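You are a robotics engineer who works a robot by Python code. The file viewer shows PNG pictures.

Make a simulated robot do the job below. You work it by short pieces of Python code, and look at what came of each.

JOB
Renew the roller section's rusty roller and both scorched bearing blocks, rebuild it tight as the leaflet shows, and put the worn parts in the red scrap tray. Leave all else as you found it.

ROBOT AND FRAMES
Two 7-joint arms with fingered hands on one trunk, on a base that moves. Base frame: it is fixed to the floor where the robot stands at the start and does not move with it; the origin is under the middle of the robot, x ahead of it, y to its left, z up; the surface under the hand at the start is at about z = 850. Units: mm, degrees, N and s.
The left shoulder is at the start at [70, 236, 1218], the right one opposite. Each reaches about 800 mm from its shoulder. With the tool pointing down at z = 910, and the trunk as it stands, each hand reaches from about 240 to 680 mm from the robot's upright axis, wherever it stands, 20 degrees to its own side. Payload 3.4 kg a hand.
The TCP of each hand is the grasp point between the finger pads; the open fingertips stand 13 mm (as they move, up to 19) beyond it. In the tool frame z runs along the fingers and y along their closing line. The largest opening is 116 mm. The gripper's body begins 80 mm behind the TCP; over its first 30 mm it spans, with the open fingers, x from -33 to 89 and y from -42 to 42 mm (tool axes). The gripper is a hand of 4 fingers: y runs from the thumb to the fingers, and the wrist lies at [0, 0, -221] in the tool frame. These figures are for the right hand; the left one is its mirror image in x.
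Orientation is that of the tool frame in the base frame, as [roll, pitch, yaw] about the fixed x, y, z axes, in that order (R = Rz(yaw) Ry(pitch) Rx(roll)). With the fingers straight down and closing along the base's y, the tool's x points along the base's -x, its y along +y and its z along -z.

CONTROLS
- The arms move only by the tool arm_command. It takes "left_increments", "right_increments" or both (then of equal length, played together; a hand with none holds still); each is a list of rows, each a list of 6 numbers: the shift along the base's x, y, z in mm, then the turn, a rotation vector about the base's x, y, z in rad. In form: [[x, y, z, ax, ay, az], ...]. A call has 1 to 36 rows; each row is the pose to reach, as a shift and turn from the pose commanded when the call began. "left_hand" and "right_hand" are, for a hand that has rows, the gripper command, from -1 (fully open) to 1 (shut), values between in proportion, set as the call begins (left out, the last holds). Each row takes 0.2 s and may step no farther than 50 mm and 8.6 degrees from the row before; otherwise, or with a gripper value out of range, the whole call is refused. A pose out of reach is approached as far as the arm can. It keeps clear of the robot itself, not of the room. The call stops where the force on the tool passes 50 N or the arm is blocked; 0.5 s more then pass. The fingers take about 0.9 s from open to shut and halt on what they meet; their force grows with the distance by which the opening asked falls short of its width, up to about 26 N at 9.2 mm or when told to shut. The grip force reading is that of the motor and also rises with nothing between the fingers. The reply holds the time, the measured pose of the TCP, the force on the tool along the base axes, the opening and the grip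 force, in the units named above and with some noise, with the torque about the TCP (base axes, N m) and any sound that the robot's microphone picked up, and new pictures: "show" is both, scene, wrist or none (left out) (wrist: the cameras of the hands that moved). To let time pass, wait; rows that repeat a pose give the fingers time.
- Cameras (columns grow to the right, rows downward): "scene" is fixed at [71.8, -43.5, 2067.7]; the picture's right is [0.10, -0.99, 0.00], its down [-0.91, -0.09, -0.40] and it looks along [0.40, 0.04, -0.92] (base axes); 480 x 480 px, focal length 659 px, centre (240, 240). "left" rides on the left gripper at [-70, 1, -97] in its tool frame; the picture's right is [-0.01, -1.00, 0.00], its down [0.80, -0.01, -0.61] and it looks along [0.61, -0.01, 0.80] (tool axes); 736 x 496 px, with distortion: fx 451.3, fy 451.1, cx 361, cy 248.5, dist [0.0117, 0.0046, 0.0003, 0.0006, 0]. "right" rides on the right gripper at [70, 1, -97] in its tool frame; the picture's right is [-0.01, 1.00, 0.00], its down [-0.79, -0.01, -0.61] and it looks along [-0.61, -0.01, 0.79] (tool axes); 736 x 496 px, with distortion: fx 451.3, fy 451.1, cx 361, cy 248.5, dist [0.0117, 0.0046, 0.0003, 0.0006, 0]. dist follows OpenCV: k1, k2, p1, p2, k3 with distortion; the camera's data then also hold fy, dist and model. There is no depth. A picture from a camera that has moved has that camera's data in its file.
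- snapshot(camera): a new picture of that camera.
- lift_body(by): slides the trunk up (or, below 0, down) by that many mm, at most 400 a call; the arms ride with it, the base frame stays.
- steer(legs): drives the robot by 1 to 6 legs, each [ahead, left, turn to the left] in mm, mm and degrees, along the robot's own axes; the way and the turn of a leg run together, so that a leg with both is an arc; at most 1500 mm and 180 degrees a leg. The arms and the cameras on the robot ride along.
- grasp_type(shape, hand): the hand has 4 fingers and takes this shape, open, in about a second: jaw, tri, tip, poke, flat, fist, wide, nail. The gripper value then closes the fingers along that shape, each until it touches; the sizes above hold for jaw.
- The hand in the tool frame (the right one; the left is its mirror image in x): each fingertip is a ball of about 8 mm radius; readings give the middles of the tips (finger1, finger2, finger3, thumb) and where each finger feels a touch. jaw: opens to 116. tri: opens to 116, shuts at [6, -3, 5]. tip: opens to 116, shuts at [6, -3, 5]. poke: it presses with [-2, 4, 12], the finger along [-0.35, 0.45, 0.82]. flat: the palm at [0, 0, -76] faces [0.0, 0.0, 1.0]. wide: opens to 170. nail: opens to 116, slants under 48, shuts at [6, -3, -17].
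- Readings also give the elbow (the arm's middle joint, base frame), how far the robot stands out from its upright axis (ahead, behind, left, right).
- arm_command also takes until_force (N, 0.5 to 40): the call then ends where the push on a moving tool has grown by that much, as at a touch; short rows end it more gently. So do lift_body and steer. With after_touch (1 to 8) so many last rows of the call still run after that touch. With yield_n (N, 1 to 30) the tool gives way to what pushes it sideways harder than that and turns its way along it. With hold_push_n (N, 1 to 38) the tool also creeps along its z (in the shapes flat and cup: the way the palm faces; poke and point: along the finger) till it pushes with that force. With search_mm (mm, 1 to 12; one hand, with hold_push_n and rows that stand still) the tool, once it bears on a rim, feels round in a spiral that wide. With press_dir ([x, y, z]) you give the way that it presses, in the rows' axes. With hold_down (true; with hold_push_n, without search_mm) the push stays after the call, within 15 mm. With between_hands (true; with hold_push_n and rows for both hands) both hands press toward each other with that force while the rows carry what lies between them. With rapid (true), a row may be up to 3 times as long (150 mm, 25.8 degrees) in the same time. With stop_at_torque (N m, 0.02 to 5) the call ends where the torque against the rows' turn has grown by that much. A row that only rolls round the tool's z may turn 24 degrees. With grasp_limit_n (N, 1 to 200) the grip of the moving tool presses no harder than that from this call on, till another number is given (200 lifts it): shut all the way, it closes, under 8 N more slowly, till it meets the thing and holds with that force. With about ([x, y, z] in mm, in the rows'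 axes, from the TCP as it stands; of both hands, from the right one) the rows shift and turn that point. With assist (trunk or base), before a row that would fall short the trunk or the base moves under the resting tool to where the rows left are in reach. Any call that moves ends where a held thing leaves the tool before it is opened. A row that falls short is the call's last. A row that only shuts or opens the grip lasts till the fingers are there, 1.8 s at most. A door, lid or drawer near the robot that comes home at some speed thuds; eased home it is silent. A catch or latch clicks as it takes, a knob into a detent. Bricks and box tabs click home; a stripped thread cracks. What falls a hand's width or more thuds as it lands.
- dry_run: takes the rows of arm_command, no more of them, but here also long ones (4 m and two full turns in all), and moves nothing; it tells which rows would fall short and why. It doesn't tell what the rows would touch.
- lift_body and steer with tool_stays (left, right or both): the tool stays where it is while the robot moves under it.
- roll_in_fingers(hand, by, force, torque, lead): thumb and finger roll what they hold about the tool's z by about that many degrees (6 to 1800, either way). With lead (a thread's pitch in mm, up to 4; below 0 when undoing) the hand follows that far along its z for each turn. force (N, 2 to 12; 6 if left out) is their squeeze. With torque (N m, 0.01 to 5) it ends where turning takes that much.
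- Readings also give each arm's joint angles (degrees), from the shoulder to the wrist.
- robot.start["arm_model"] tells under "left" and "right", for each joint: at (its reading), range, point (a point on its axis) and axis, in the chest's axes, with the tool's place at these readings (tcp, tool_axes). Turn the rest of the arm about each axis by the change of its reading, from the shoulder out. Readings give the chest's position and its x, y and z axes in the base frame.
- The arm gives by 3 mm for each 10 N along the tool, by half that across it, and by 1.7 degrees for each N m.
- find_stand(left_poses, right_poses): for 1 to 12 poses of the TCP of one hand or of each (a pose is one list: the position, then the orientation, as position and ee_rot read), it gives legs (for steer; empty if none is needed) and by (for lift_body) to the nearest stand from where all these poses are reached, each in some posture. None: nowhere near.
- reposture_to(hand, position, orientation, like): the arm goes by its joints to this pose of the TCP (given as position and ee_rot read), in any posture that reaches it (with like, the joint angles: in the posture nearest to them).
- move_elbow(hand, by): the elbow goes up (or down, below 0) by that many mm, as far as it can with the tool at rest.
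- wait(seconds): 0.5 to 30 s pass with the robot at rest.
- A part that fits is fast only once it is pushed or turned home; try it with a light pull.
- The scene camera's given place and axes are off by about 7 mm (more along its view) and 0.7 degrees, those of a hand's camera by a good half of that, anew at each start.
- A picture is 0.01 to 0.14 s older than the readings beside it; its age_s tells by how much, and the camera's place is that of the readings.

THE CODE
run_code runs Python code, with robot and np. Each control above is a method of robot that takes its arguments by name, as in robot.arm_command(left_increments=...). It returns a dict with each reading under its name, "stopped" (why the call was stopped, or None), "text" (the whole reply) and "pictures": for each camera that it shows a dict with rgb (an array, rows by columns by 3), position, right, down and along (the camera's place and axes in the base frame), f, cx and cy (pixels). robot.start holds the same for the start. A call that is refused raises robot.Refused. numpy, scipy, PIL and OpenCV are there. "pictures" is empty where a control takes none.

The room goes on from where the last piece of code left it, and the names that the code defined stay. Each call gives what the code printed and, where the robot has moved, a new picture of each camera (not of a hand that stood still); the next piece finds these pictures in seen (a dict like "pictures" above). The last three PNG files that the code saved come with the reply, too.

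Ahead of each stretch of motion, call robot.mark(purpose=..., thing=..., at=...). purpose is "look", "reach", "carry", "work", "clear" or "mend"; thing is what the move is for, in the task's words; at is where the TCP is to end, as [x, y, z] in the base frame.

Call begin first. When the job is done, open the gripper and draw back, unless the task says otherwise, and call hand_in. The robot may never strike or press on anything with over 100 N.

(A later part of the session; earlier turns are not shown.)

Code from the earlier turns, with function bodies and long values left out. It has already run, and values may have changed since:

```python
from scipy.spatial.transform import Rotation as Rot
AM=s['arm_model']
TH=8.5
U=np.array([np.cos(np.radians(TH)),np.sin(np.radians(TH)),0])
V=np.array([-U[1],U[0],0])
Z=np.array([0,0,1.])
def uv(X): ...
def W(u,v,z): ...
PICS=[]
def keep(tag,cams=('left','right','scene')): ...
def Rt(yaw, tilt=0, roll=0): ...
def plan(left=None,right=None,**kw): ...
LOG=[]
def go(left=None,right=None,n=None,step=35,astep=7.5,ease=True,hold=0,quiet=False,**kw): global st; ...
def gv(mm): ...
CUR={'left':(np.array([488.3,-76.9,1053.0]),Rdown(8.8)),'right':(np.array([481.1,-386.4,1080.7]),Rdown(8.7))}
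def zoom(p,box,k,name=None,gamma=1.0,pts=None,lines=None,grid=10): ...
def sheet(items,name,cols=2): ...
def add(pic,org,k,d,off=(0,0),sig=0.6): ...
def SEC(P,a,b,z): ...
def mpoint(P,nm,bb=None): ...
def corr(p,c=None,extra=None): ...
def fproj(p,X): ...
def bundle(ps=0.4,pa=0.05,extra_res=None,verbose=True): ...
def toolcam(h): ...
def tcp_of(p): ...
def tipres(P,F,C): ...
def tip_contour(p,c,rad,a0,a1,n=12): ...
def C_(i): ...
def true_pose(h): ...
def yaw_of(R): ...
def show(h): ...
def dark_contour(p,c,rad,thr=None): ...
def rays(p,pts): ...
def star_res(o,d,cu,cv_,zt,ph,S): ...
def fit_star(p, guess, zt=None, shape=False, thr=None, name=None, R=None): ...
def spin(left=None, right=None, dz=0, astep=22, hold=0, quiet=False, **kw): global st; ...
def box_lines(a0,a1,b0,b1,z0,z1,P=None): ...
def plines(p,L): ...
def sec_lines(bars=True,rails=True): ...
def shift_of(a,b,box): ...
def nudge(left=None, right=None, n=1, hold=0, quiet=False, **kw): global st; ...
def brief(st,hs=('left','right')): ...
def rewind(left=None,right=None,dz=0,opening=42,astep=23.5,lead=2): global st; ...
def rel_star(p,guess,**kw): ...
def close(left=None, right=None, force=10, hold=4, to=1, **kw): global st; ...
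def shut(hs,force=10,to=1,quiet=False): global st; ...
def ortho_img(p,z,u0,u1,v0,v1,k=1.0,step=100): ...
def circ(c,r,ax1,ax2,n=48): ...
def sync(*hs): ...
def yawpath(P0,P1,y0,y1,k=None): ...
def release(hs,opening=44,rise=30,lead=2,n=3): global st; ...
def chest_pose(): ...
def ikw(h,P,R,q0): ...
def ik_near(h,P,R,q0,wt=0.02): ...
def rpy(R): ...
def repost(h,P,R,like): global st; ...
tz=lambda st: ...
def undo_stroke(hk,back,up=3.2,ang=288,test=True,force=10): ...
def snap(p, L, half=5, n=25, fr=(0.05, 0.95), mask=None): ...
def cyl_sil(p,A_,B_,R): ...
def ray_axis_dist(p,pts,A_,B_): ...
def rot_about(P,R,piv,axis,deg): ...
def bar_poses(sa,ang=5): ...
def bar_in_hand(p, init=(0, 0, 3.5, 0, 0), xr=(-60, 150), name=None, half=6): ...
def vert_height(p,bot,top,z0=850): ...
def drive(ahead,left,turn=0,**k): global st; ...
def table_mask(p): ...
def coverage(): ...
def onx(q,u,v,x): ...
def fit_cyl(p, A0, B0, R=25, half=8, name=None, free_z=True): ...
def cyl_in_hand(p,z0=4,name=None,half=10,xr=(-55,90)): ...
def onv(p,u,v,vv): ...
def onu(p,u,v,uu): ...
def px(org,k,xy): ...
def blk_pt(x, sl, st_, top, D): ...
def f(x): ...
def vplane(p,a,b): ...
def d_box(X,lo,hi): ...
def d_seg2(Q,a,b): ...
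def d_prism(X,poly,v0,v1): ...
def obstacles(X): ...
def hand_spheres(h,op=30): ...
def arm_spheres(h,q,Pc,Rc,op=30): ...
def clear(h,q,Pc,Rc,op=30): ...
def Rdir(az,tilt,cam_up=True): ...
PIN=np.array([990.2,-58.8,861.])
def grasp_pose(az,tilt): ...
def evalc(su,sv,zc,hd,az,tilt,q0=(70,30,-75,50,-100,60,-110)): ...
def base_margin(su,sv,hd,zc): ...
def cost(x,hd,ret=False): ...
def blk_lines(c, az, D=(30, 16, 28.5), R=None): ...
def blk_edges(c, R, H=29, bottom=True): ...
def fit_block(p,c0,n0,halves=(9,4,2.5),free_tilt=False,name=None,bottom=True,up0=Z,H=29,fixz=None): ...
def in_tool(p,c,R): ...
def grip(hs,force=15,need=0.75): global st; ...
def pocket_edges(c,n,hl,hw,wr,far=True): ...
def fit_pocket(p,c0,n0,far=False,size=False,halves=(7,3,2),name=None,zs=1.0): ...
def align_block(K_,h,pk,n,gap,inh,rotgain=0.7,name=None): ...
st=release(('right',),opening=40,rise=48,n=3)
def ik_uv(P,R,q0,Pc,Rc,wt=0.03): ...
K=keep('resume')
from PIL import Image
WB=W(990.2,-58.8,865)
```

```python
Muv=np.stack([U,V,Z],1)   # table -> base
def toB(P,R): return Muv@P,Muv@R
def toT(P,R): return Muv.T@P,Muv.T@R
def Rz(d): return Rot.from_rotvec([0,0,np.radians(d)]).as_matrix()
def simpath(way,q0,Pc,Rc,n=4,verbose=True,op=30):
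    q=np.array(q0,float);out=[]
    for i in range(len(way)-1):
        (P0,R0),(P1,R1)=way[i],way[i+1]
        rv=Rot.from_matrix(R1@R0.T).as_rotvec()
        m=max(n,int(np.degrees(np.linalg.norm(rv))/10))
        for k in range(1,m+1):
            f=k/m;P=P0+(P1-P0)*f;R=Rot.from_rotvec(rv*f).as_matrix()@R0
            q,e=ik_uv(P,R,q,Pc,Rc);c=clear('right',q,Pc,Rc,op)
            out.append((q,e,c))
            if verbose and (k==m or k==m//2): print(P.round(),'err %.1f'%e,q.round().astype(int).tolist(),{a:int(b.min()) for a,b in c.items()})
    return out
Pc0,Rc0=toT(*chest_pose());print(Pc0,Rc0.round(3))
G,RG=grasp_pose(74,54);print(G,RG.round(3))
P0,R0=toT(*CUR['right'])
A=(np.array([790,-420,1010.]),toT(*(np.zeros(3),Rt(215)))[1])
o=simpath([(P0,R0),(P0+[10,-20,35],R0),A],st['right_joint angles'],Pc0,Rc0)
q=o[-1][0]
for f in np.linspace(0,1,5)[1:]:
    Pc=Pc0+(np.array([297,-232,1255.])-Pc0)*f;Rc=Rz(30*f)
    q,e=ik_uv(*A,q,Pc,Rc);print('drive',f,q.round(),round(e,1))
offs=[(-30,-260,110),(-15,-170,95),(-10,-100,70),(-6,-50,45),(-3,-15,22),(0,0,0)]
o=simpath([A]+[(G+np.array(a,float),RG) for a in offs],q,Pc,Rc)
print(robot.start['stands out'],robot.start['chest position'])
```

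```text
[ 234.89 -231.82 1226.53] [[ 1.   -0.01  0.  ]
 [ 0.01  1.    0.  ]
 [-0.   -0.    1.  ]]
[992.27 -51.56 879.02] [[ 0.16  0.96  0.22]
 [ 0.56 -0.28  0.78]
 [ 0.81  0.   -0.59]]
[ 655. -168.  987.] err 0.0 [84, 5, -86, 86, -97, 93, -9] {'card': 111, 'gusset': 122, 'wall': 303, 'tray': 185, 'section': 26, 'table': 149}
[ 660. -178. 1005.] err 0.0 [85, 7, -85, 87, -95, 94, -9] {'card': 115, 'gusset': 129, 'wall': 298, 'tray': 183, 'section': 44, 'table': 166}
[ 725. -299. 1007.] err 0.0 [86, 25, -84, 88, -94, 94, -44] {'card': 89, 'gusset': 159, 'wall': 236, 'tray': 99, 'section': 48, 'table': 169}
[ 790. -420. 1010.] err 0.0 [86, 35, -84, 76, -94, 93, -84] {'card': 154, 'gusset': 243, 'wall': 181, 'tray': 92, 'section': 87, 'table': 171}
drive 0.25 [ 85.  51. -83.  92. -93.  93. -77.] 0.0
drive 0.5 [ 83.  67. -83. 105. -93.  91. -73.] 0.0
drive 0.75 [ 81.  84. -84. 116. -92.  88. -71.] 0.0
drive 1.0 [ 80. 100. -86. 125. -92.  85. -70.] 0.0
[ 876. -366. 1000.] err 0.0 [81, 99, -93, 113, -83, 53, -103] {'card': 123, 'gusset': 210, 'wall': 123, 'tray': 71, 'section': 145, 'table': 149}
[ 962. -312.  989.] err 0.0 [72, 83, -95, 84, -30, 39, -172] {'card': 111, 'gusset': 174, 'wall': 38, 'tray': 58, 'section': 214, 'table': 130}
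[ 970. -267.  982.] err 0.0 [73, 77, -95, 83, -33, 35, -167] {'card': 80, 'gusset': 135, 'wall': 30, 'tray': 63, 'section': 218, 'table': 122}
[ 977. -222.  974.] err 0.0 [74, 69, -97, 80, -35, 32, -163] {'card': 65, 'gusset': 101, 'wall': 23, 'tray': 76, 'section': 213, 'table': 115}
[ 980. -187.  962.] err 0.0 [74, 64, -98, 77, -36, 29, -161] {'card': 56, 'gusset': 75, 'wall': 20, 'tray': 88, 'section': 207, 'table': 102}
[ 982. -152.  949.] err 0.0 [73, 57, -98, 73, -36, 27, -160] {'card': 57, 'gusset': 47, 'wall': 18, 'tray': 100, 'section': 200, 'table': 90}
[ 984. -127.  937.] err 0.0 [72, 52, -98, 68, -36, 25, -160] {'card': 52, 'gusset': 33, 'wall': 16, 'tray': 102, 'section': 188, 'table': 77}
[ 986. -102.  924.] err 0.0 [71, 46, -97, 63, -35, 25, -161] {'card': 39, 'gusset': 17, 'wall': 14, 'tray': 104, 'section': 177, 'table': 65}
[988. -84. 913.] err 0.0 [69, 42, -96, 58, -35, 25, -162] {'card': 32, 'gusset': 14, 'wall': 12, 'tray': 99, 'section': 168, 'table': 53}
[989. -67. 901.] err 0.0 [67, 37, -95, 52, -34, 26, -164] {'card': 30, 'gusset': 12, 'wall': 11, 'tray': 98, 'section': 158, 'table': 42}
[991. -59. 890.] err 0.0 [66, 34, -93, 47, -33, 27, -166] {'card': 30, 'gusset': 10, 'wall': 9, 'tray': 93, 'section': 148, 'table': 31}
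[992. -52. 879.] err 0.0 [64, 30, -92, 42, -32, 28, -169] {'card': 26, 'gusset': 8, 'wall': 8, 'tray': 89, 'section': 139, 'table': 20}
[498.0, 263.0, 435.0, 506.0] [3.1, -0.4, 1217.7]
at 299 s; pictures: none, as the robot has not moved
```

```python
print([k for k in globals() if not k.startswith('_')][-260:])
print([(i,p['cam'],p['tag']) for i,p in enumerate(PICS)])
```

```text
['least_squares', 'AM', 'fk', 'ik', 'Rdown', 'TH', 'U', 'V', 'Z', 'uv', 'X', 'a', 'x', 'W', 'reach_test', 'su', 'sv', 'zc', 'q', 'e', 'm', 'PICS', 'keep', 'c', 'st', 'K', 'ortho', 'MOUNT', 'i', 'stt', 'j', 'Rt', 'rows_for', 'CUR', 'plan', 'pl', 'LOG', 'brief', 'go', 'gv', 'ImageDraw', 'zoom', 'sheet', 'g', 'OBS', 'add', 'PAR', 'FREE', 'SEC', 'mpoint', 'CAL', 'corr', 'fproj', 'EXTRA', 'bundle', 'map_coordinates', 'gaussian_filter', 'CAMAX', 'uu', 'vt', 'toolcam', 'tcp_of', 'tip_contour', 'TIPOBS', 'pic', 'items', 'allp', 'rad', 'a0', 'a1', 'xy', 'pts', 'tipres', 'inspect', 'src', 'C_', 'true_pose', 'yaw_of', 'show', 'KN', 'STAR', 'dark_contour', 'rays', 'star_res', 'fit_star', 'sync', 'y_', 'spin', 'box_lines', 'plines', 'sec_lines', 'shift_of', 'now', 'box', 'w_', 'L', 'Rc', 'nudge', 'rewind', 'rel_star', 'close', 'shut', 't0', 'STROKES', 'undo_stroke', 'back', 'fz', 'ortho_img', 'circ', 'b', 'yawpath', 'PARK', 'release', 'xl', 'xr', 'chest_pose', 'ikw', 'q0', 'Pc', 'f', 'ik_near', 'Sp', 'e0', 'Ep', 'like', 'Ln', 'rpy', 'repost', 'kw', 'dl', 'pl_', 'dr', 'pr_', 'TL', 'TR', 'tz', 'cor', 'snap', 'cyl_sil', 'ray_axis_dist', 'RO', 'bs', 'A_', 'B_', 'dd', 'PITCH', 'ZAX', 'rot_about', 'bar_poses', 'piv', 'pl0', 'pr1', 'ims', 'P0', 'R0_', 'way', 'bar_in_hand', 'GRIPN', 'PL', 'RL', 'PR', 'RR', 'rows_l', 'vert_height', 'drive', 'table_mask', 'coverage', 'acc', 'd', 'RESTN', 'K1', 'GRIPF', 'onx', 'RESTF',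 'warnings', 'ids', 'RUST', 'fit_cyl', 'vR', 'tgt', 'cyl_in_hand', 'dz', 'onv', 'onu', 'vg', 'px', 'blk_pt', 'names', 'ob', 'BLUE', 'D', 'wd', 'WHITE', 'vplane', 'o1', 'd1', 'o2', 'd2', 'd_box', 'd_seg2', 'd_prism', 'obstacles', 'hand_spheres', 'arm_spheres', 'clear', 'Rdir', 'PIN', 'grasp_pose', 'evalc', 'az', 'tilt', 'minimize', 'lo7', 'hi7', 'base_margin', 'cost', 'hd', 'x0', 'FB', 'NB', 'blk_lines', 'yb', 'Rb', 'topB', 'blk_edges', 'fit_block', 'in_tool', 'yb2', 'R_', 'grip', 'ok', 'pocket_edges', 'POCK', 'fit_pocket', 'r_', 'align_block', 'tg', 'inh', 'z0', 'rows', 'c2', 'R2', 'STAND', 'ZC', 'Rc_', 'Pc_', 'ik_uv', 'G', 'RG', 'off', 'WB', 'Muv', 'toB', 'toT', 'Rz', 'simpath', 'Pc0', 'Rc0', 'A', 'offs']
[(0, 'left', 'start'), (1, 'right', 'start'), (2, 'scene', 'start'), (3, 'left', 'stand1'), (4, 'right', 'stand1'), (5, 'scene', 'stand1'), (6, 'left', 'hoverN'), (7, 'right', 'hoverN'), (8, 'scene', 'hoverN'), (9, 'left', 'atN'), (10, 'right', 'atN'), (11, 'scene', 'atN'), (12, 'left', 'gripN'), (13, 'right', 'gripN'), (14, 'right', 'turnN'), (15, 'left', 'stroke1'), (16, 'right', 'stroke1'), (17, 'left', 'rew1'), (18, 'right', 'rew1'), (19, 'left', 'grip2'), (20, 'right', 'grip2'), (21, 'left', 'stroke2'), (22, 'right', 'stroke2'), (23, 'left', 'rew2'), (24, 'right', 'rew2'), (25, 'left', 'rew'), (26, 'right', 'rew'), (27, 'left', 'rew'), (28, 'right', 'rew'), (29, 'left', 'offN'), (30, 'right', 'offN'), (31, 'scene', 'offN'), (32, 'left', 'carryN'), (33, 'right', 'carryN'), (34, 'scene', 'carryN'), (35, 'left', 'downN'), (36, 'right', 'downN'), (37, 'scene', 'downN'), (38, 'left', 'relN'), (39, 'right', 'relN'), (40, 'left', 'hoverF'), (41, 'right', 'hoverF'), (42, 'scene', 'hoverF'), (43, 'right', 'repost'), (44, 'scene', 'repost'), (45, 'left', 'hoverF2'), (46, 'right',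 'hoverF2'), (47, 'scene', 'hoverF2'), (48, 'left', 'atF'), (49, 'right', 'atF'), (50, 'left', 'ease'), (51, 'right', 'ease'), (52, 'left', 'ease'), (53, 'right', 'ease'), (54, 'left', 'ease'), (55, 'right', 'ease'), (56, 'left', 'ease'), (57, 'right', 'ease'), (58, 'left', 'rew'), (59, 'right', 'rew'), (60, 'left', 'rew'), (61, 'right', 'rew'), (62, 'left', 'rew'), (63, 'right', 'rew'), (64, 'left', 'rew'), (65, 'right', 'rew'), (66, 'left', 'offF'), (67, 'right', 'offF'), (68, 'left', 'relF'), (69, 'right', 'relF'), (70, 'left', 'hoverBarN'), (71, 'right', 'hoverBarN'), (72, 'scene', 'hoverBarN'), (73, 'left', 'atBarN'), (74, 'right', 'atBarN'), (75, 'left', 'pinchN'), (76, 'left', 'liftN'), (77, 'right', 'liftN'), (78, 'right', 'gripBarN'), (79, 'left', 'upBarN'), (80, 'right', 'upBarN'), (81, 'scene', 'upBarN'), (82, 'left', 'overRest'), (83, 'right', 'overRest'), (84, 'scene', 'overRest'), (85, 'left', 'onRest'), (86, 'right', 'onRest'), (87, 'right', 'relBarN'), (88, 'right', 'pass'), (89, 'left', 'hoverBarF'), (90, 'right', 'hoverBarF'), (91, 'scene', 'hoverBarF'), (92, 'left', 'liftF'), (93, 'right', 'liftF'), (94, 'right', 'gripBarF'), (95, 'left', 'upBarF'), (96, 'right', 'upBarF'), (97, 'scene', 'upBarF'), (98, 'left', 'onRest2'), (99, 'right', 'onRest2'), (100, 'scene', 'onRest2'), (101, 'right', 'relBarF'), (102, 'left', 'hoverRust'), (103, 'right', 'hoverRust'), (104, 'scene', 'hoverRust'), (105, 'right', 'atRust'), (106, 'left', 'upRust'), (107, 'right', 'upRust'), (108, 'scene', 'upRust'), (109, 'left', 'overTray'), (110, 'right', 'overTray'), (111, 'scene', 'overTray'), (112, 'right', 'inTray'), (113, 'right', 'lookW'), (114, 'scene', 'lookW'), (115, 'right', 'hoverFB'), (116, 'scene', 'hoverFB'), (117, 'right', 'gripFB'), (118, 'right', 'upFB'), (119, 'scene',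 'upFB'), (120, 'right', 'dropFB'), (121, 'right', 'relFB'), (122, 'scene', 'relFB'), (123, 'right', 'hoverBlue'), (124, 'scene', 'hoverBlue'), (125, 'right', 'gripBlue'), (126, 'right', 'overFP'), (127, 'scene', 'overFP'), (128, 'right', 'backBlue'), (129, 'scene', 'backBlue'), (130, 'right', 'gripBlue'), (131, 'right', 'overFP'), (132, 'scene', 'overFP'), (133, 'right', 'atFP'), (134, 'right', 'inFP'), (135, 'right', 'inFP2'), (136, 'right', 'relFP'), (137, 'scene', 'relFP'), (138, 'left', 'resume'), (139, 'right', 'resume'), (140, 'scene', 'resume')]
at 299 s; pictures: none, as the robot has not moved
```

```python
sheet([(PICS[2],(0,0,480,480),2),(PICS[5],(0,0,480,480),2)],'a.png')
sheet([(PICS[111],(0,0,480,480),2),(PICS[140],(0,0,480,480),2)],'b.png')
for i in (2,5,111,140): print(i)
print([ (x['robot x, y, heading'],x['stands out']) for x in LOG if 'robot x, y, heading' in x][::15])
```

```text
2
5
111
140
[([106.3, -221.7, 9.0], [424.0, 263.0, 541.0, 492.0]), ([106.3, -221.7, 9.0], [397.0, 263.0, 539.0, 492.0]), ([106.3, -221.7, 9.0], [688.0, 263.0, 407.0, 411.0]), ([106.3, -221.7, 9.0], [656.0, 263.0, 406.0, 409.0]), ([106.3, -221.7, 9.0], [396.0, 263.0, 533.0, 383.0]), ([183.4, -211.3, 8.6], [575.0, 263.0, 494.0, 337.0]), ([264.3, -195.7, 9.1], [698.0, 263.0, 586.0, 389.0]), ([264.3, -195.7, 9.1], [558.0, 263.0, 585.0, 537.0])]
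at 299 s; pictures: a.png, b.png
```

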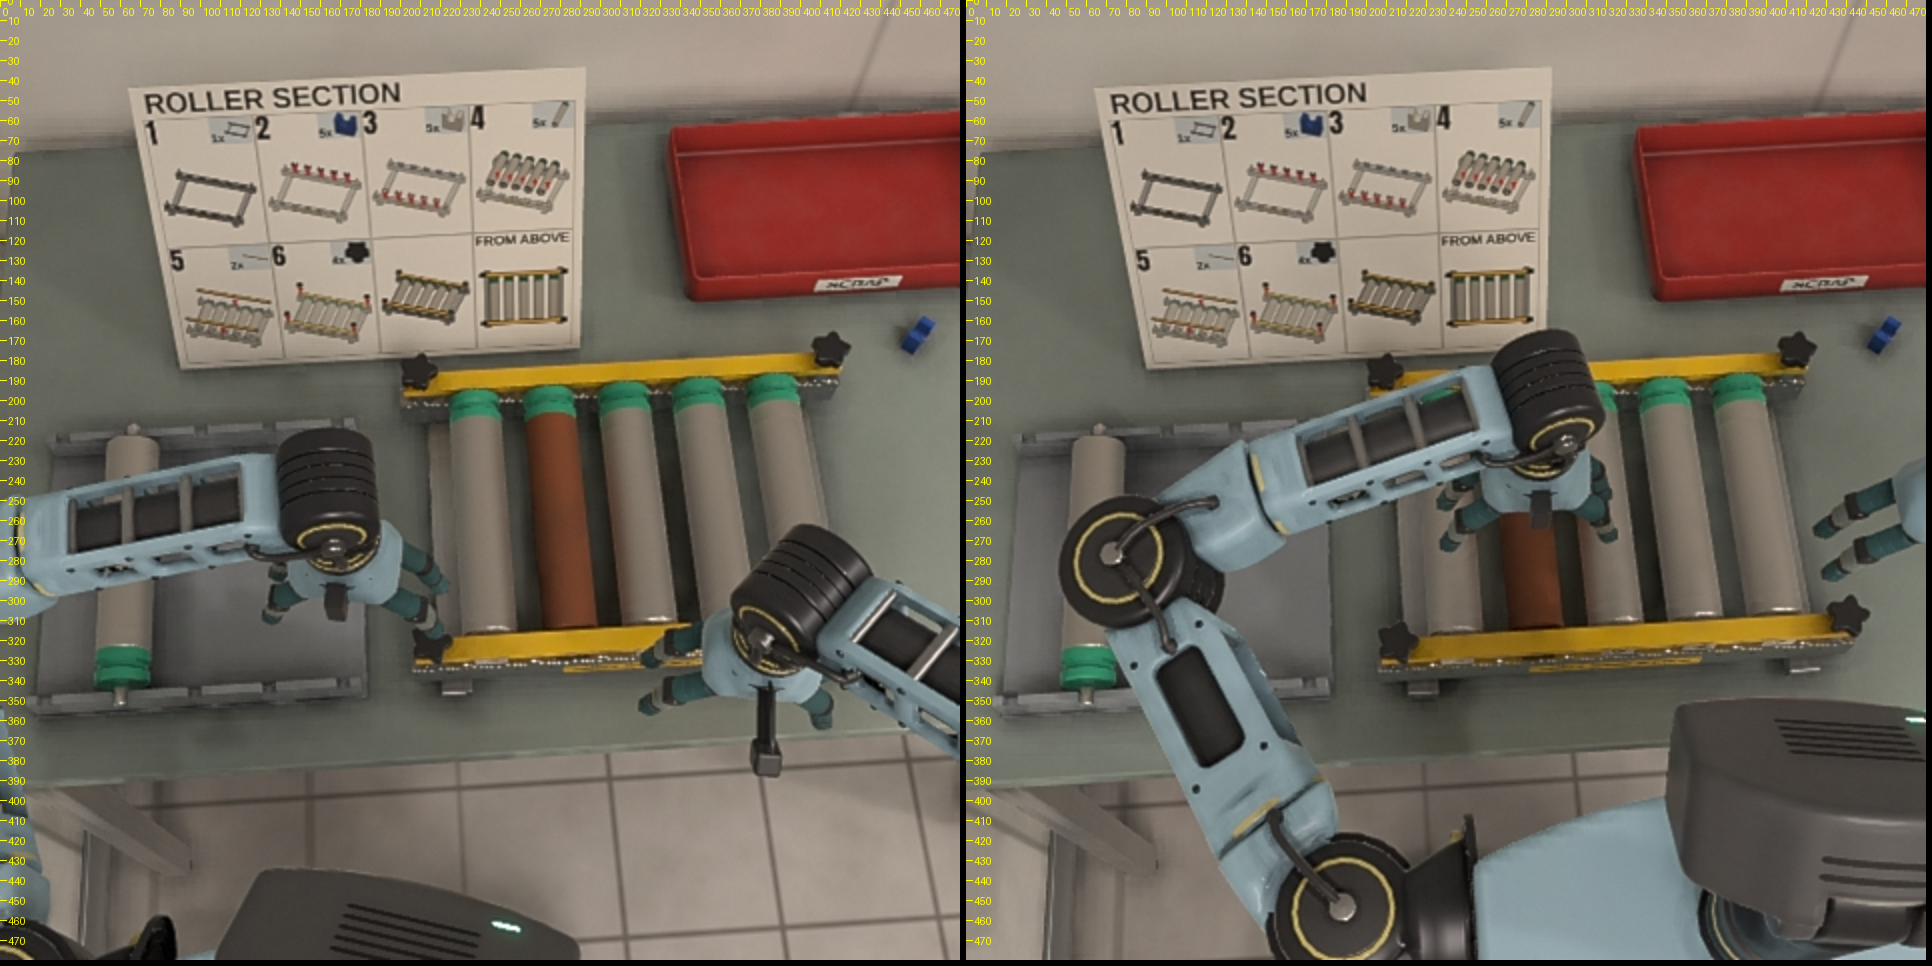

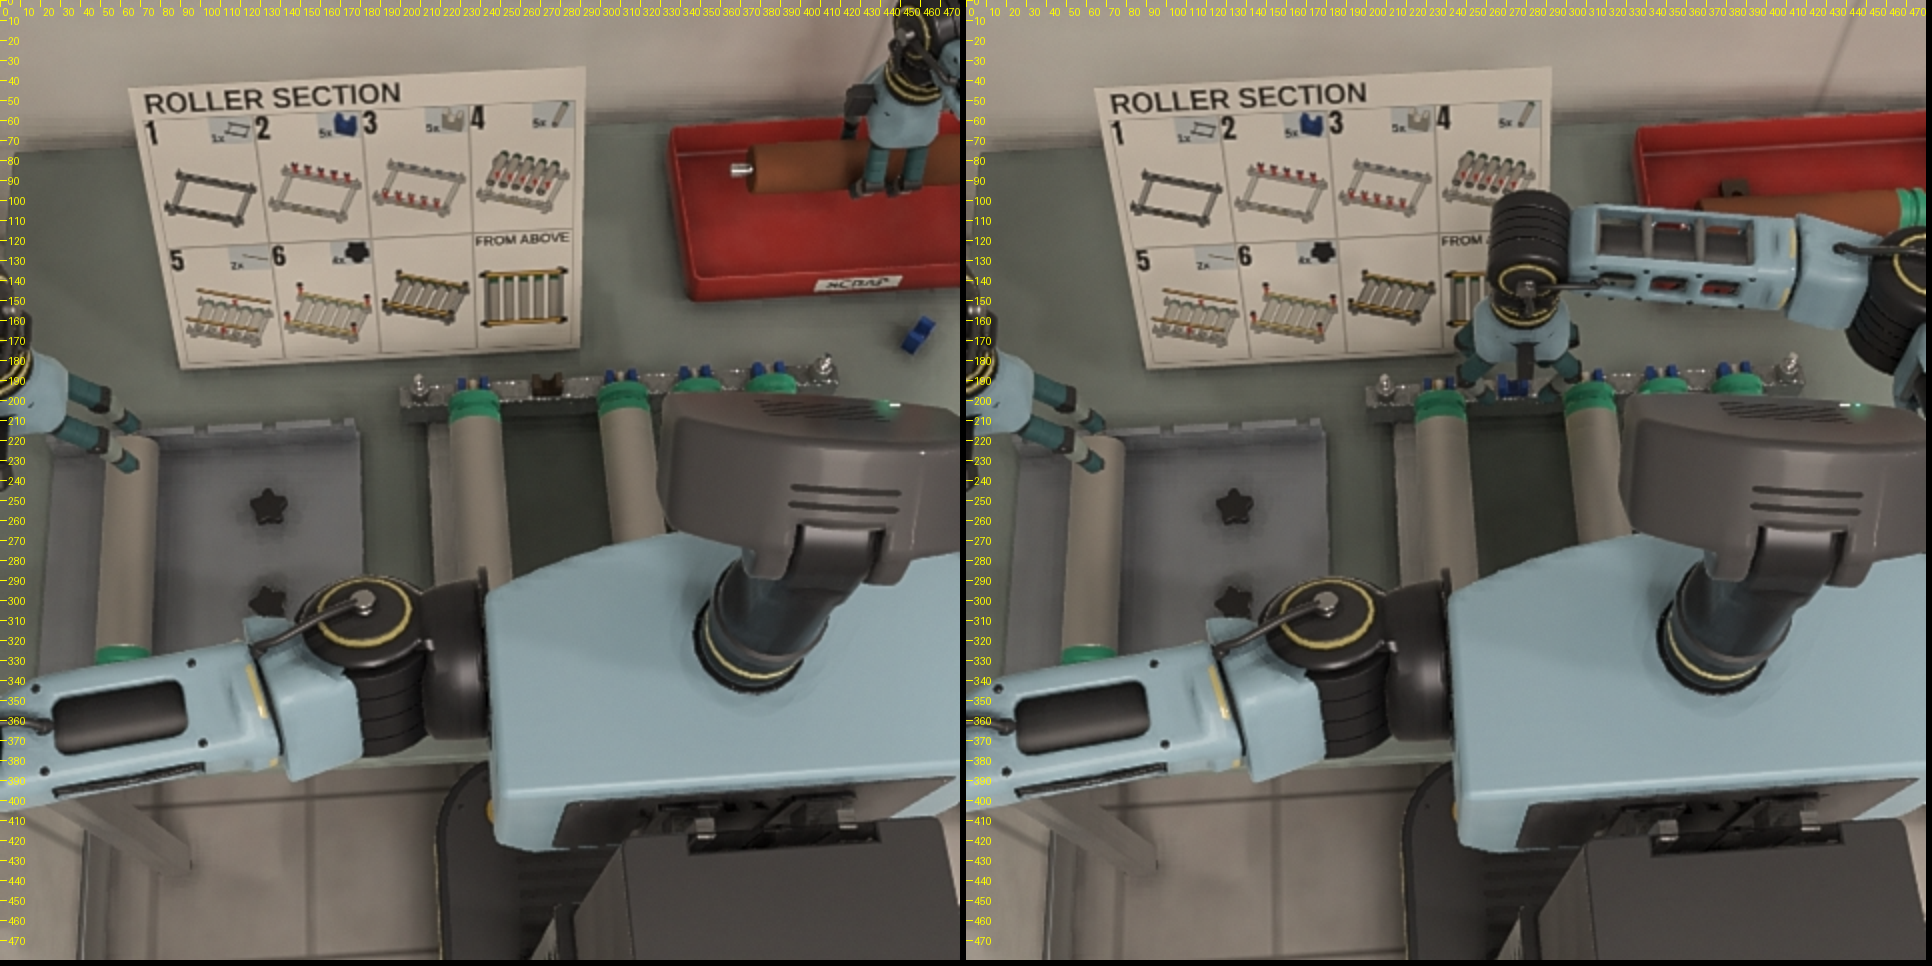

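```python
for su,sv,hd,zc in [(295,-232,30,1255),(295,-232,30,1270),(300,-232,25,1260),(305,-232,20,1260),(295,-200,30,1260),(295,-260,30,1260),(300,-200,22,1260),(300,-170,22,1260)]:
    print((su,sv,hd,zc),np.round(base_margin(su,sv,hd,zc)))
    for az,tilt in [(74,54),(70,54),(70,50),(76,48)]:
        G_,R_=grasp_pose(az,tilt);Pc=np.array([su,sv,zc],float);Rc=Rz(hd)
        q,e=ik_uv(G_,R_,[70,40,-95,55,-40,28,-155],Pc,Rc);c=clear('right',q,Pc,Rc,28)
        print('    ',az,tilt,'err %.1f'%e,q.round().astype(int).tolist(),{a:int(b.min()) for a,b in c.items()})
```

```text
(295, -232, 30, 1255) [39. 13.]
     74 54 err 0.0 [63, 30, -88, 40, -36, 30, -167] {'card': 26, 'gusset': 9, 'wall': 8, 'tray': 89, 'section': 134, 'table': 20}
     70 54 err 0.0 [64, 32, -91, 46, -38, 23, -161] {'card': 22, 'gusset': 8, 'wall': 10, 'tray': 92, 'section': 138, 'table': 20}
     70 50 err 0.0 [68, 30, -97, 45, -41, 24, -153] {'card': 11, 'gusset': 9, 'wall': 9, 'tray': 107, 'section': 151, 'table': 21}
     76 48 err 0.0 [67, 26, -94, 35, -40, 34, -161] {'card': 12, 'gusset': 11, 'wall': 6, 'tray': 112, 'section': 147, 'table': 22}
(295, -232, 30, 1270) [39. 28.]
     74 54 err 0.0 [61, 26, -86, 34, -35, 31, -172] {'card': 22, 'gusset': 9, 'wall': 8, 'tray': 89, 'section': 139, 'table': 20}
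     70 54 err 0.0 [61, 29, -88, 42, -37, 24, -165] {'card': 19, 'gusset': 8, 'wall': 10, 'tray': 92, 'section': 142, 'table': 20}
     70 50 err 0.0 [65, 28, -95, 41, -40, 25, -157] {'card': 9, 'gusset': 9, 'wall': 9, 'tray': 107, 'section': 153, 'table': 21}
     76 48 err 0.1 [65, 22, -92, 28, -38, 36, -166] {'card': 8, 'gusset': 11, 'wall': 6, 'tray': 112, 'section': 150, 'table': 22}
(300, -232, 25, 1260) [45. 21.]
     74 54 err 0.2 [62, 15, -80, 23, -42, 37, -172] {'card': 17, 'gusset': 9, 'wall': 9, 'tray': 89, 'section': 127, 'table': 20}
     70 54 err 0.0 [63, 20, -89, 34, -38, 28, -165] {'card': 16, 'gusset': 8, 'wall': 10, 'tray': 92, 'section': 132, 'table': 20}
     70 50 err 0.0 [66, 18, -95, 32, -40, 29, -158] {'card': 6, 'gusset': 9, 'wall': 9, 'tray': 107, 'section': 142, 'table': 21}
     76 48 err 2.7 [66, 8, -91, 12, -37, 42, -170] {'card': 0, 'gusset': 9, 'wall': 8, 'tray': 112, 'section': 139, 'table': 23}
(305, -232, 20, 1260) [52. 27.]
     74 54 err 9.5 [61, 3, -58, 13, -67, 40, -172] {'card': 8, 'gusset': 3, 'wall': 16, 'tray': 92, 'section': 119, 'table': 22}
     70 54 err 3.0 [63, 3, -79, 13, -44, 36, -172] {'card': 5, 'gusset': 6, 'wall': 13, 'tray': 93, 'section': 125, 'table': 20}
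     70 50 err 4.5 [66, 2, -91, 12, -39, 36, -166] {'card': -4, 'gusset': 6, 'wall': 13, 'tray': 108, 'section': 136, 'table': 23}
     76 48 err 14.3 [66, 2, -90, 12, -42, 40, -168] {'card': -3, 'gusset': 2, 'wall': 18, 'tray': 113, 'section': 140, 'table': 25}
(295, -200, 30, 1260) [39. 18.]
     74 54 err 0.0 [61, 35, -87, 46, -36, 30, -169] {'card': 25, 'gusset': 9, 'wall': 8, 'tray': 89, 'section': 138, 'table': 20}
     70 54 err 0.0 [62, 37, -89, 51, -38, 23, -163] {'card': 20, 'gusset': 8, 'wall': 10, 'tray': 92, 'section': 142, 'table': 20}
     70 50 err 0.0 [66, 36, -96, 50, -41, 24, -156] {'card': 10, 'gusset': 9, 'wall': 9, 'tray': 107, 'section': 156, 'table': 21}
     76 48 err 0.0 [66, 33, -94, 42, -40, 33, -162] {'card': 12, 'gusset': 11, 'wall': 6, 'tray': 112, 'section': 153, 'table': 22}
(295, -260, 30, 1260) [39. 18.]
     74 54 err 0.1 [63, 21, -87, 29, -35, 32, -170] {'card': 23, 'gusset': 9, 'wall': 8, 'tray': 89, 'section': 133, 'table': 20}
     70 54 err 0.0 [63, 24, -90, 37, -38, 24, -162] {'card': 20, 'gusset': 8, 'wall': 10, 'tray': 92, 'section': 136, 'table': 20}
     70 50 err 0.0 [67, 23, -96, 36, -40, 26, -155] {'card': 9, 'gusset': 9, 'wall': 9, 'tray': 107, 'section': 146, 'table': 21}
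     76 48 err 0.3 [66, 14, -92, 17, -38, 39, -166] {'card': 5, 'gusset': 11, 'wall': 6, 'tray': 112, 'section': 141, 'table': 22}
(300, -200, 22, 1260) [52. 26.]
     74 54 err 0.6 [60, 13, -67, 22, -55, 41, -172] {'card': 13, 'gusset': 9, 'wall': 9, 'tray': 90, 'section': 122, 'table': 20}
     70 54 err 0.1 [63, 19, -89, 33, -37, 30, -168] {'card': 13, 'gusset': 8, 'wall': 10, 'tray': 92, 'section': 131, 'table': 20}
     70 50 err 0.1 [66, 18, -94, 32, -40, 31, -161] {'card': 3, 'gusset': 9, 'wall': 9, 'tray': 107, 'section': 140, 'table': 21}
     76 48 err 3.0 [66, 8, -91, 12, -37, 44, -172] {'card': -3, 'gusset': 9, 'wall': 9, 'tray': 112, 'section': 139, 'table': 23}
(300, -170, 22, 1260) [52. 26.]
     74 54 err 0.1 [60, 22, -79, 33, -43, 38, -172] {'card': 17, 'gusset': 9, 'wall': 8, 'tray': 89, 'section': 125, 'table': 20}
     70 54 err 0.0 [63, 26, -89, 41, -37, 29, -168] {'card': 14, 'gusset': 8, 'wall': 10, 'tray': 92, 'section': 133, 'table': 20}
     70 50 err 0.0 [66, 25, -94, 40, -40, 30, -161] {'card': 4, 'gusset': 9, 'wall': 9, 'tray': 107, 'section': 144, 'table': 21}
     76 48 err 0.1 [66, 18, -92, 26, -38, 41, -169] {'card': 2, 'gusset': 11, 'wall': 6, 'tray': 112, 'section': 142, 'table': 22}
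at 299 s; pictures: none, as the robot has not moved
```

```python
STAND=(290,-222,34,1257)
print(base_margin(*STAND))
q=np.array(st['right_joint angles']);A0=(P0+[0,0,30],R0)
for f in np.linspace(0,1,5)[1:]:
    Pc=Pc0+[0,0,30]+(np.array([STAND[0],STAND[1],Pc0[2]])-Pc0)*f;Rc=Rz(STAND[2]*f)
    q,e=ik_uv(*A0,q,Pc,Rc);c=clear('right',q,Pc,Rc);print('drive',f,q.round(),round(e,1),{a:int(b.min()) for a,b in c.items()},np.round(base_margin(Pc[0],Pc[1],STAND[2]*f,Pc[2])))
G,RG=grasp_pose(71,54)
offs=[(-15,-170,95),(-10,-100,70),(-6,-50,45),(-3,-15,22),(0,0,0)]
way=[A0,(np.array([770,-300,1010.]),Rdir(30,15)),(np.array([920,-300,1000.]),Rdir(55,42))]+[(G+np.array(a,float),RG) for a in offs]
o=simpath(way,q,Pc,Rc)
```

```text
(np.float64(34.15371127751109), np.float64(15.0))
drive 0.25 [ 81.  16. -87.  98. -98.  92.   1.] 0.0 {'card': 121, 'gusset': 129, 'wall': 308, 'tray': 200, 'section': 39, 'table': 161} [133.  61.]
drive 0.5 [ 81.  29. -87. 111. -98.  92.   9.] 0.0 {'card': 121, 'gusset': 129, 'wall': 308, 'tray': 200, 'section': 39, 'table': 161} [101.  45.]
drive 0.75 [ 80.  41. -87. 122. -98.  92.  17.] 0.0 {'card': 121, 'gusset': 129, 'wall': 283, 'tray': 200, 'section': 39, 'table': 161} [68. 29.]
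drive 1.0 [ 79.  54. -86. 133. -99.  91.  24.] 0.0 {'card': 121, 'gusset': 129, 'wall': 248, 'tray': 200, 'section': 39, 'table': 161} [34. 15.]
[ 710. -229. 1005.] err 0.0 [79, 76, -87, 140, -104, 86, -6] {'card': 85, 'gusset': 119, 'wall': 263, 'tray': 128, 'section': 42, 'table': 163}
[ 770. -300. 1010.] err 0.0 [79, 99, -87, 141, -107, 73, -42] {'card': 75, 'gusset': 152, 'wall': 222, 'tray': 91, 'section': 70, 'table': 166}
[ 845. -300. 1005.] err 0.0 [78, 102, -91, 130, -106, 51, -66] {'card': 54, 'gusset': 142, 'wall': 163, 'tray': 78, 'section': 120, 'table': 155}
[ 920. -300. 1000.] err 0.0 [78, 99, -96, 112, -86, 31, -104] {'card': 65, 'gusset': 149, 'wall': 88, 'tray': 70, 'section': 174, 'table': 146}
[ 949. -261.  987.] err 0.0 [77, 89, -99, 100, -62, 26, -131] {'card': 52, 'gusset': 120, 'wall': 56, 'tray': 68, 'section': 198, 'table': 131}
[ 978. -222.  974.] err 0.0 [68, 78, -92, 84, -36, 29, -162] {'card': 63, 'gusset': 101, 'wall': 24, 'tray': 75, 'section': 210, 'table': 115}
[ 980. -187.  962.] err 0.0 [69, 72, -93, 82, -38, 26, -159] {'card': 55, 'gusset': 73, 'wall': 22, 'tray': 87, 'section': 204, 'table': 102}
[ 983. -152.  949.] err 0.0 [69, 66, -95, 78, -39, 23, -157] {'card': 52, 'gusset': 46, 'wall': 19, 'tray': 101, 'section': 200, 'table': 90}
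[ 985. -127.  937.] err 0.0 [69, 61, -95, 74, -39, 22, -156] {'card': 46, 'gusset': 31, 'wall': 17, 'tray': 102, 'section': 192, 'table': 77}
[ 987. -102.  924.] err 0.0 [68, 55, -95, 70, -39, 21, -156] {'card': 32, 'gusset': 15, 'wall': 15, 'tray': 105, 'section': 182, 'table': 65}
[988. -84. 913.] err 0.0 [67, 51, -94, 66, -38, 20, -157] {'card': 25, 'gusset': 13, 'wall': 14, 'tray': 100, 'section': 173, 'table': 53}
[990. -67. 901.] err 0.0 [65, 47, -93, 61, -38, 21, -158] {'card': 22, 'gusset': 11, 'wall': 12, 'tray': 99, 'section': 164, 'table': 42}
[991. -59. 890.] err 0.0 [63, 44, -91, 57, -37, 21, -161] {'card': 25, 'gusset': 9, 'wall': 11, 'tray': 95, 'section': 154, 'table': 31}
[993. -52. 879.] err 0.0 [62, 41, -89, 52, -36, 22, -163] {'card': 24, 'gusset': 7, 'wall': 9, 'tray': 91, 'section': 145, 'table': 20}
at 299 s; pictures: none, as the robot has not moved
```

```python
Gb,RGb=toB(G,RG)
robot.mark(purpose='reach',thing='spare white bearing block',at=[float(a) for a in Gb])
Pn,Rn=CUR['right']
A=toB(np.array([815,-370,1000.]),Rdir(35,10))
go(right=[(Pn+W(5,-8,32),Rn),A],right_hand=gv(32))
st=robot.lift_body(by=30);LOG.append(st);brief(st);sync('left','right')
x,y,hd=st['robot x, y, heading'];print(st['chest position'],st['robot x, y, heading'])
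def leg_to(su,sv,h):
    x,y,hd=st['robot x, y, heading'];d=W(su,sv,0)[:2]-[x,y];turn=h+TH-hd
    # an arc: the chord lies along the mean heading
    a=np.radians(hd+turn/2);k=1 if abs(turn)<1e-3 else np.radians(turn/2)/np.sin(np.radians(turn/2))
    return float(k*(d[0]*np.cos(a)+d[1]*np.sin(a))),float(k*(-d[0]*np.sin(a)+d[1]*np.cos(a))),float(turn)
print(leg_to(*STAND[:3]),TH)
```

```text
right: uvz [ 817.1 -370.1  998.9] yaw -145.0 zax [0.141, 0.095, -0.985] F [ 0.  -1.   0.3] meanF None T [ 0.04  0.   -0.01] open 32.4 g 0.0 q [85, 32, -84, 78, -97, 83, -79]
    tips [[18.7, 24.1, 5.2], [-18.2, 24.8, 3.2], [-19.3, -24.6, 4.7], [17.8, -23.2, 4.7]] touch None
left: uvz [ 555.3  278.2 1102.7] yaw -180.0 zax [0.002, 0.002, -1.0] F [ 0.1  0.5 -0.3] meanF None T [0.01 0.02 0.  ] open 115.8 g 0.0 q [62, 110, -56, 111, -79, 93, 94]
    tips [[-19.7, 66.3, 4.4], [18.6, 64.9, 5.2], [19.8, -65.6, 4.7], [-17.9, -66.7, 5.1]] touch None
right: uvz [ 816.  -370.3 1027.3] yaw -145.0 zax [0.141, 0.095, -0.985] F [0.2 0.1 0.1] meanF None T [-0.02 -0.02 -0.01] open 32.4 g 0.0 q [85, 32, -84, 78, -97, 83, -79]
    tips [[18.7, 24.1, 5.2], [-18.2, 24.8, 3.2], [-19.3, -24.6, 4.7], [17.8, -23.2, 4.7]] touch None
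[267.1, -195.1, 1257.3] [264.3, -195.7, 9.1]
(58.91452663352983, -7.071347498783474, 33.4) 8.5
at 303 s; pictures: scene, right, left
```

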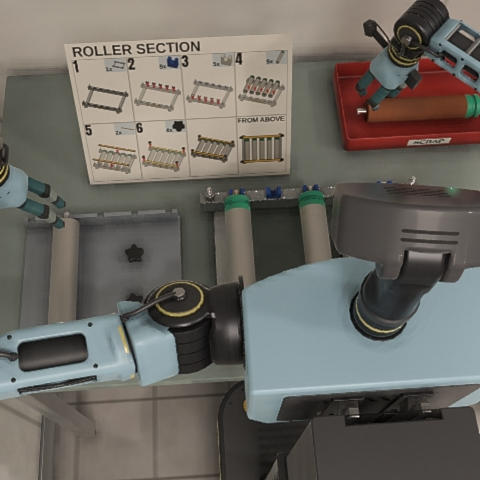

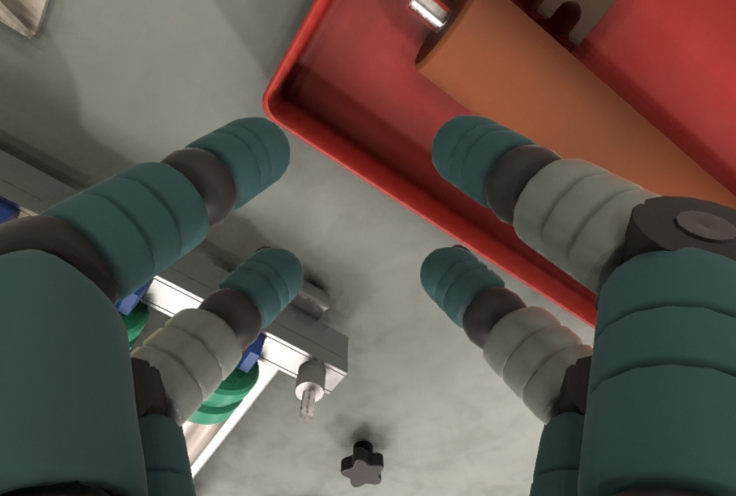

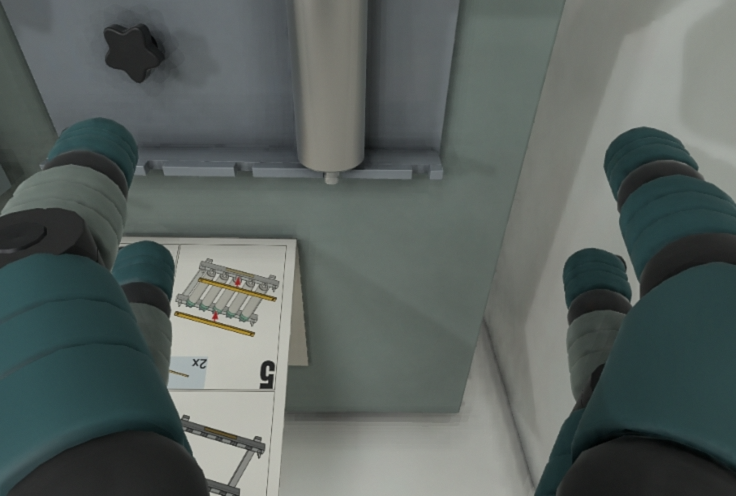

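```python
a,l,t=leg_to(288,-222,34)
drive(a,l,t,tool_stays='both')
print(st['text'])
```

```text
[320.0, -179.9, 42.2] [ 289.89 -225.22    0.  ]
left: uvz [ 552.3  277.7 1105.1] yaw -179.6 zax [0.005, 0.005, -1.0] F [-0.7 -0.4  0.2] meanF None T [ 0.01 -0.04  0.02] open 115.8 g 0.0 q [72, 50, -55, 96, -100, 112, 97]
    tips [[-19.7, 66.3, 4.4], [18.6, 64.9, 5.2], [19.8, -65.6, 4.7], [-17.9, -66.7, 5.1]] touch None
right: uvz [ 817.  -368.1 1027.7] yaw -144.4 zax [0.137, 0.096, -0.986] F [ 0.7 -0.2 -0.2] meanF None T [ 0.04 -0.03  0.01] open 32.4 g 0.1 q [77, 105, -81, 128, -93, 76, -68]
    tips [[18.7, 24.1, 5.2], [-18.2, 24.8, 3.2], [-19.3, -24.6, 4.7], [17.8, -23.2, 4.7]] touch None
time_s: 307.9
left_position: [505.2, 356.3, 1105.1]
left_ee_rot: [-179.7, -0.3, 8.9]
left_wrist_force: [-0.6, -0.5, 0.2]
left_torque: [0.02, -0.04, 0.02]
left_opening: 115.8
left_grasp_force: 0.0
left_shape: tip
left_fingertips: [[-19.7, 66.3, 4.4], [18.6, 64.9, 5.2], [19.8, -65.6, 4.7], [-17.9, -66.7, 5.1]]
left_joint angles: [72.5, 50.0, -54.7, 95.7, -100.2, 112.0, 96.7]
left_elbow: [220.0, 314.2, 1217.7]
right_position: [862.4, -243.3, 1027.7]
right_ee_rot: [179.9, -9.6, 44.1]
right_wrist_force: [0.7, -0.1, -0.2]
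right_torque: [0.04, -0.02, 0.01]
right_opening: 32.4
right_grasp_force: 0.1
right_shape: tip
right_fingertips: [[18.7, 24.1, 5.2], [-18.2, 24.8, 3.2], [-19.3, -24.6, 4.7], [17.8, -23.2, 4.7]]
right_joint angles: [77.1, 105.1, -81.0, 127.9, -93.3, 76.2, -68.0]
right_elbow: [680.2, -531.8, 1271.3]
trunk travel left (down, up): [-765.0, 175.0]
robot x, y, heading: [320.0, -179.9, 42.2]
stands out: [562.0, 263.0, 506.0, 570.0]
chest position: [320.8, -174.8, 1257.6]
chest axes: [[0.7392, 0.6735, -0.0021], [-0.6735, 0.7392, 0.0004], [0.0018, 0.0011, 1.0]]
at 308 s; pictures: scene
```

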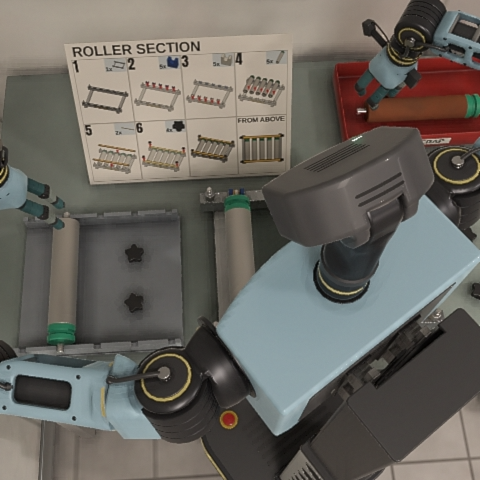

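```python
Pc,Rc=toT(*chest_pose());print(Pc)
way=[toT(*CUR['right']),(np.array([925,-310,1005.]),Rdir(55,42))]+[(G+np.array(a,float),RG) for a in offs]
o=simpath(way,st['right_joint angles'],Pc,Rc)
pl=plan(right=[toB(*w) for w in way[1:]])
print(len(pl['right_increments']))
print(robot.dry_run(**pl)['text'])
```

```text
[ 291.44 -220.3  1257.6 ]
[ 871. -339. 1017.] err 0.0 [77, 105, -87, 122, -94, 55, -83] {'card': 90, 'gusset': 177, 'wall': 135, 'tray': 90, 'section': 149, 'table': 168}
[ 925. -310. 1005.] err 0.0 [77, 100, -94, 111, -82, 32, -108] {'card': 75, 'gusset': 160, 'wall': 83, 'tray': 75, 'section': 181, 'table': 151}
[ 951. -266.  990.] err 0.0 [76, 90, -97, 99, -61, 27, -133] {'card': 56, 'gusset': 126, 'wall': 54, 'tray': 68, 'section': 201, 'table': 133}
[ 978. -222.  974.] err 0.0 [68, 78, -91, 84, -36, 29, -162] {'card': 63, 'gusset': 101, 'wall': 24, 'tray': 75, 'section': 210, 'table': 115}
[ 980. -187.  962.] err 0.0 [68, 72, -92, 82, -38, 26, -159] {'card': 55, 'gusset': 73, 'wall': 22, 'tray': 87, 'section': 204, 'table': 102}
[ 983. -152.  949.] err 0.0 [69, 66, -94, 78, -40, 23, -156] {'card': 52, 'gusset': 46, 'wall': 19, 'tray': 101, 'section': 200, 'table': 90}
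[ 985. -127.  937.] err 0.0 [68, 61, -94, 75, -40, 22, -156] {'card': 46, 'gusset': 31, 'wall': 17, 'tray': 102, 'section': 191, 'table': 77}
[ 987. -102.  924.] err 0.0 [68, 56, -94, 70, -40, 21, -156] {'card': 32, 'gusset': 15, 'wall': 15, 'tray': 105, 'section': 181, 'table': 65}
[988. -84. 913.] err 0.0 [66, 51, -93, 66, -39, 20, -157] {'card': 25, 'gusset': 13, 'wall': 14, 'tray': 100, 'section': 173, 'table': 53}
[990. -67. 901.] err 0.0 [65, 47, -92, 61, -39, 21, -158] {'card': 22, 'gusset': 11, 'wall': 12, 'tray': 99, 'section': 163, 'table': 42}
[991. -59. 890.] err 0.0 [63, 44, -91, 57, -38, 21, -160] {'card': 25, 'gusset': 9, 'wall': 11, 'tray': 95, 'section': 154, 'table': 31}
[993. -52. 879.] err 0.0 [61, 41, -89, 53, -37, 22, -163] {'card': 24, 'gusset': 7, 'wall': 9, 'tray': 91, 'section': 145, 'table': 20}
16
every row is in reach
right fingertips at the last pose, as now bent (base frame): [[1015.0, 107.0, 891.0], [1011.0, 84.0, 861.0], [964.0, 94.0, 860.0], [968.0, 115.0, 890.0]]
at 308 s; pictures: scene
```

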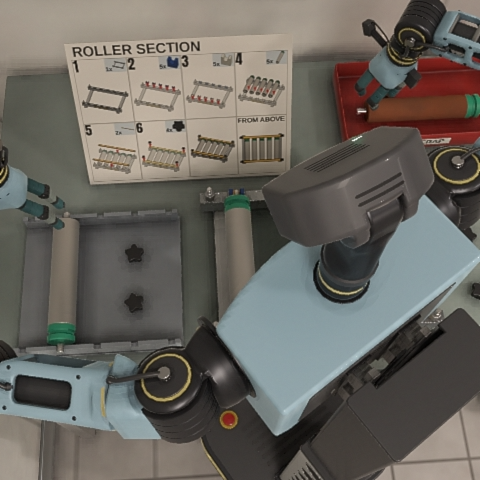

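```python
go(right=[toB(*way[1]),toB(G+np.array([-21,-160,92.]),RG)],step=30,astep=6)
K=keep('gapW',('right','scene'))
p=corr(K['right'])
q=fproj(p,W(990.2,-58.8,865))[0];print(q)
def blkbox(c,az):
    n=W(np.cos(np.radians(az-90)),np.sin(np.radians(az-90)),0);return c,np.stack([n,np.cross(Z,n),Z],1)
L=blk_edges(*blkbox(W(990.2,-58.8,880),98.4+180),29,True)
L2=[(W(922,-117,853),W(867,-117,1044)),(W(1054,-300,850),W(1054,300,850)),(W(1041,-300,850),W(1041,300,850)),(W(935,-205,853),W(935,218,853)),(W(746,-205,852),W(899,-205,1114))]
zoom(p,(0,0,736,496),2,'a.png',gamma=.8,lines=plines(p,L+L2),grid=50)
Pc,Rc=toT(*chest_pose());print({a:int(b.min()) for a,b in clear('right',st['right_joint angles'],Pc,Rc).items()})
```

```text
right: uvz [ 972.3 -211.6  971.7] yaw -109.2 zax [0.264, 0.767, -0.585] F [-0.1 -0.7 -1.3] meanF None T [ 0.03 -0.01  0.03] open 32.4 g 0.0 q [67, 78, -91, 86, -37, 27, -160]
    tips [[18.7, 24.1, 5.2], [-18.2, 24.8, 3.2], [-19.3, -24.6, 4.7], [17.8, -23.2, 4.7]] touch None
pics {'right': 141, 'scene': 142}
[299.8   42.16]
{'card': 53, 'gusset': 89, 'wall': 32, 'tray': 78, 'section': 205, 'table': 112}
at 311 s; pictures: scene, right, a.png
```

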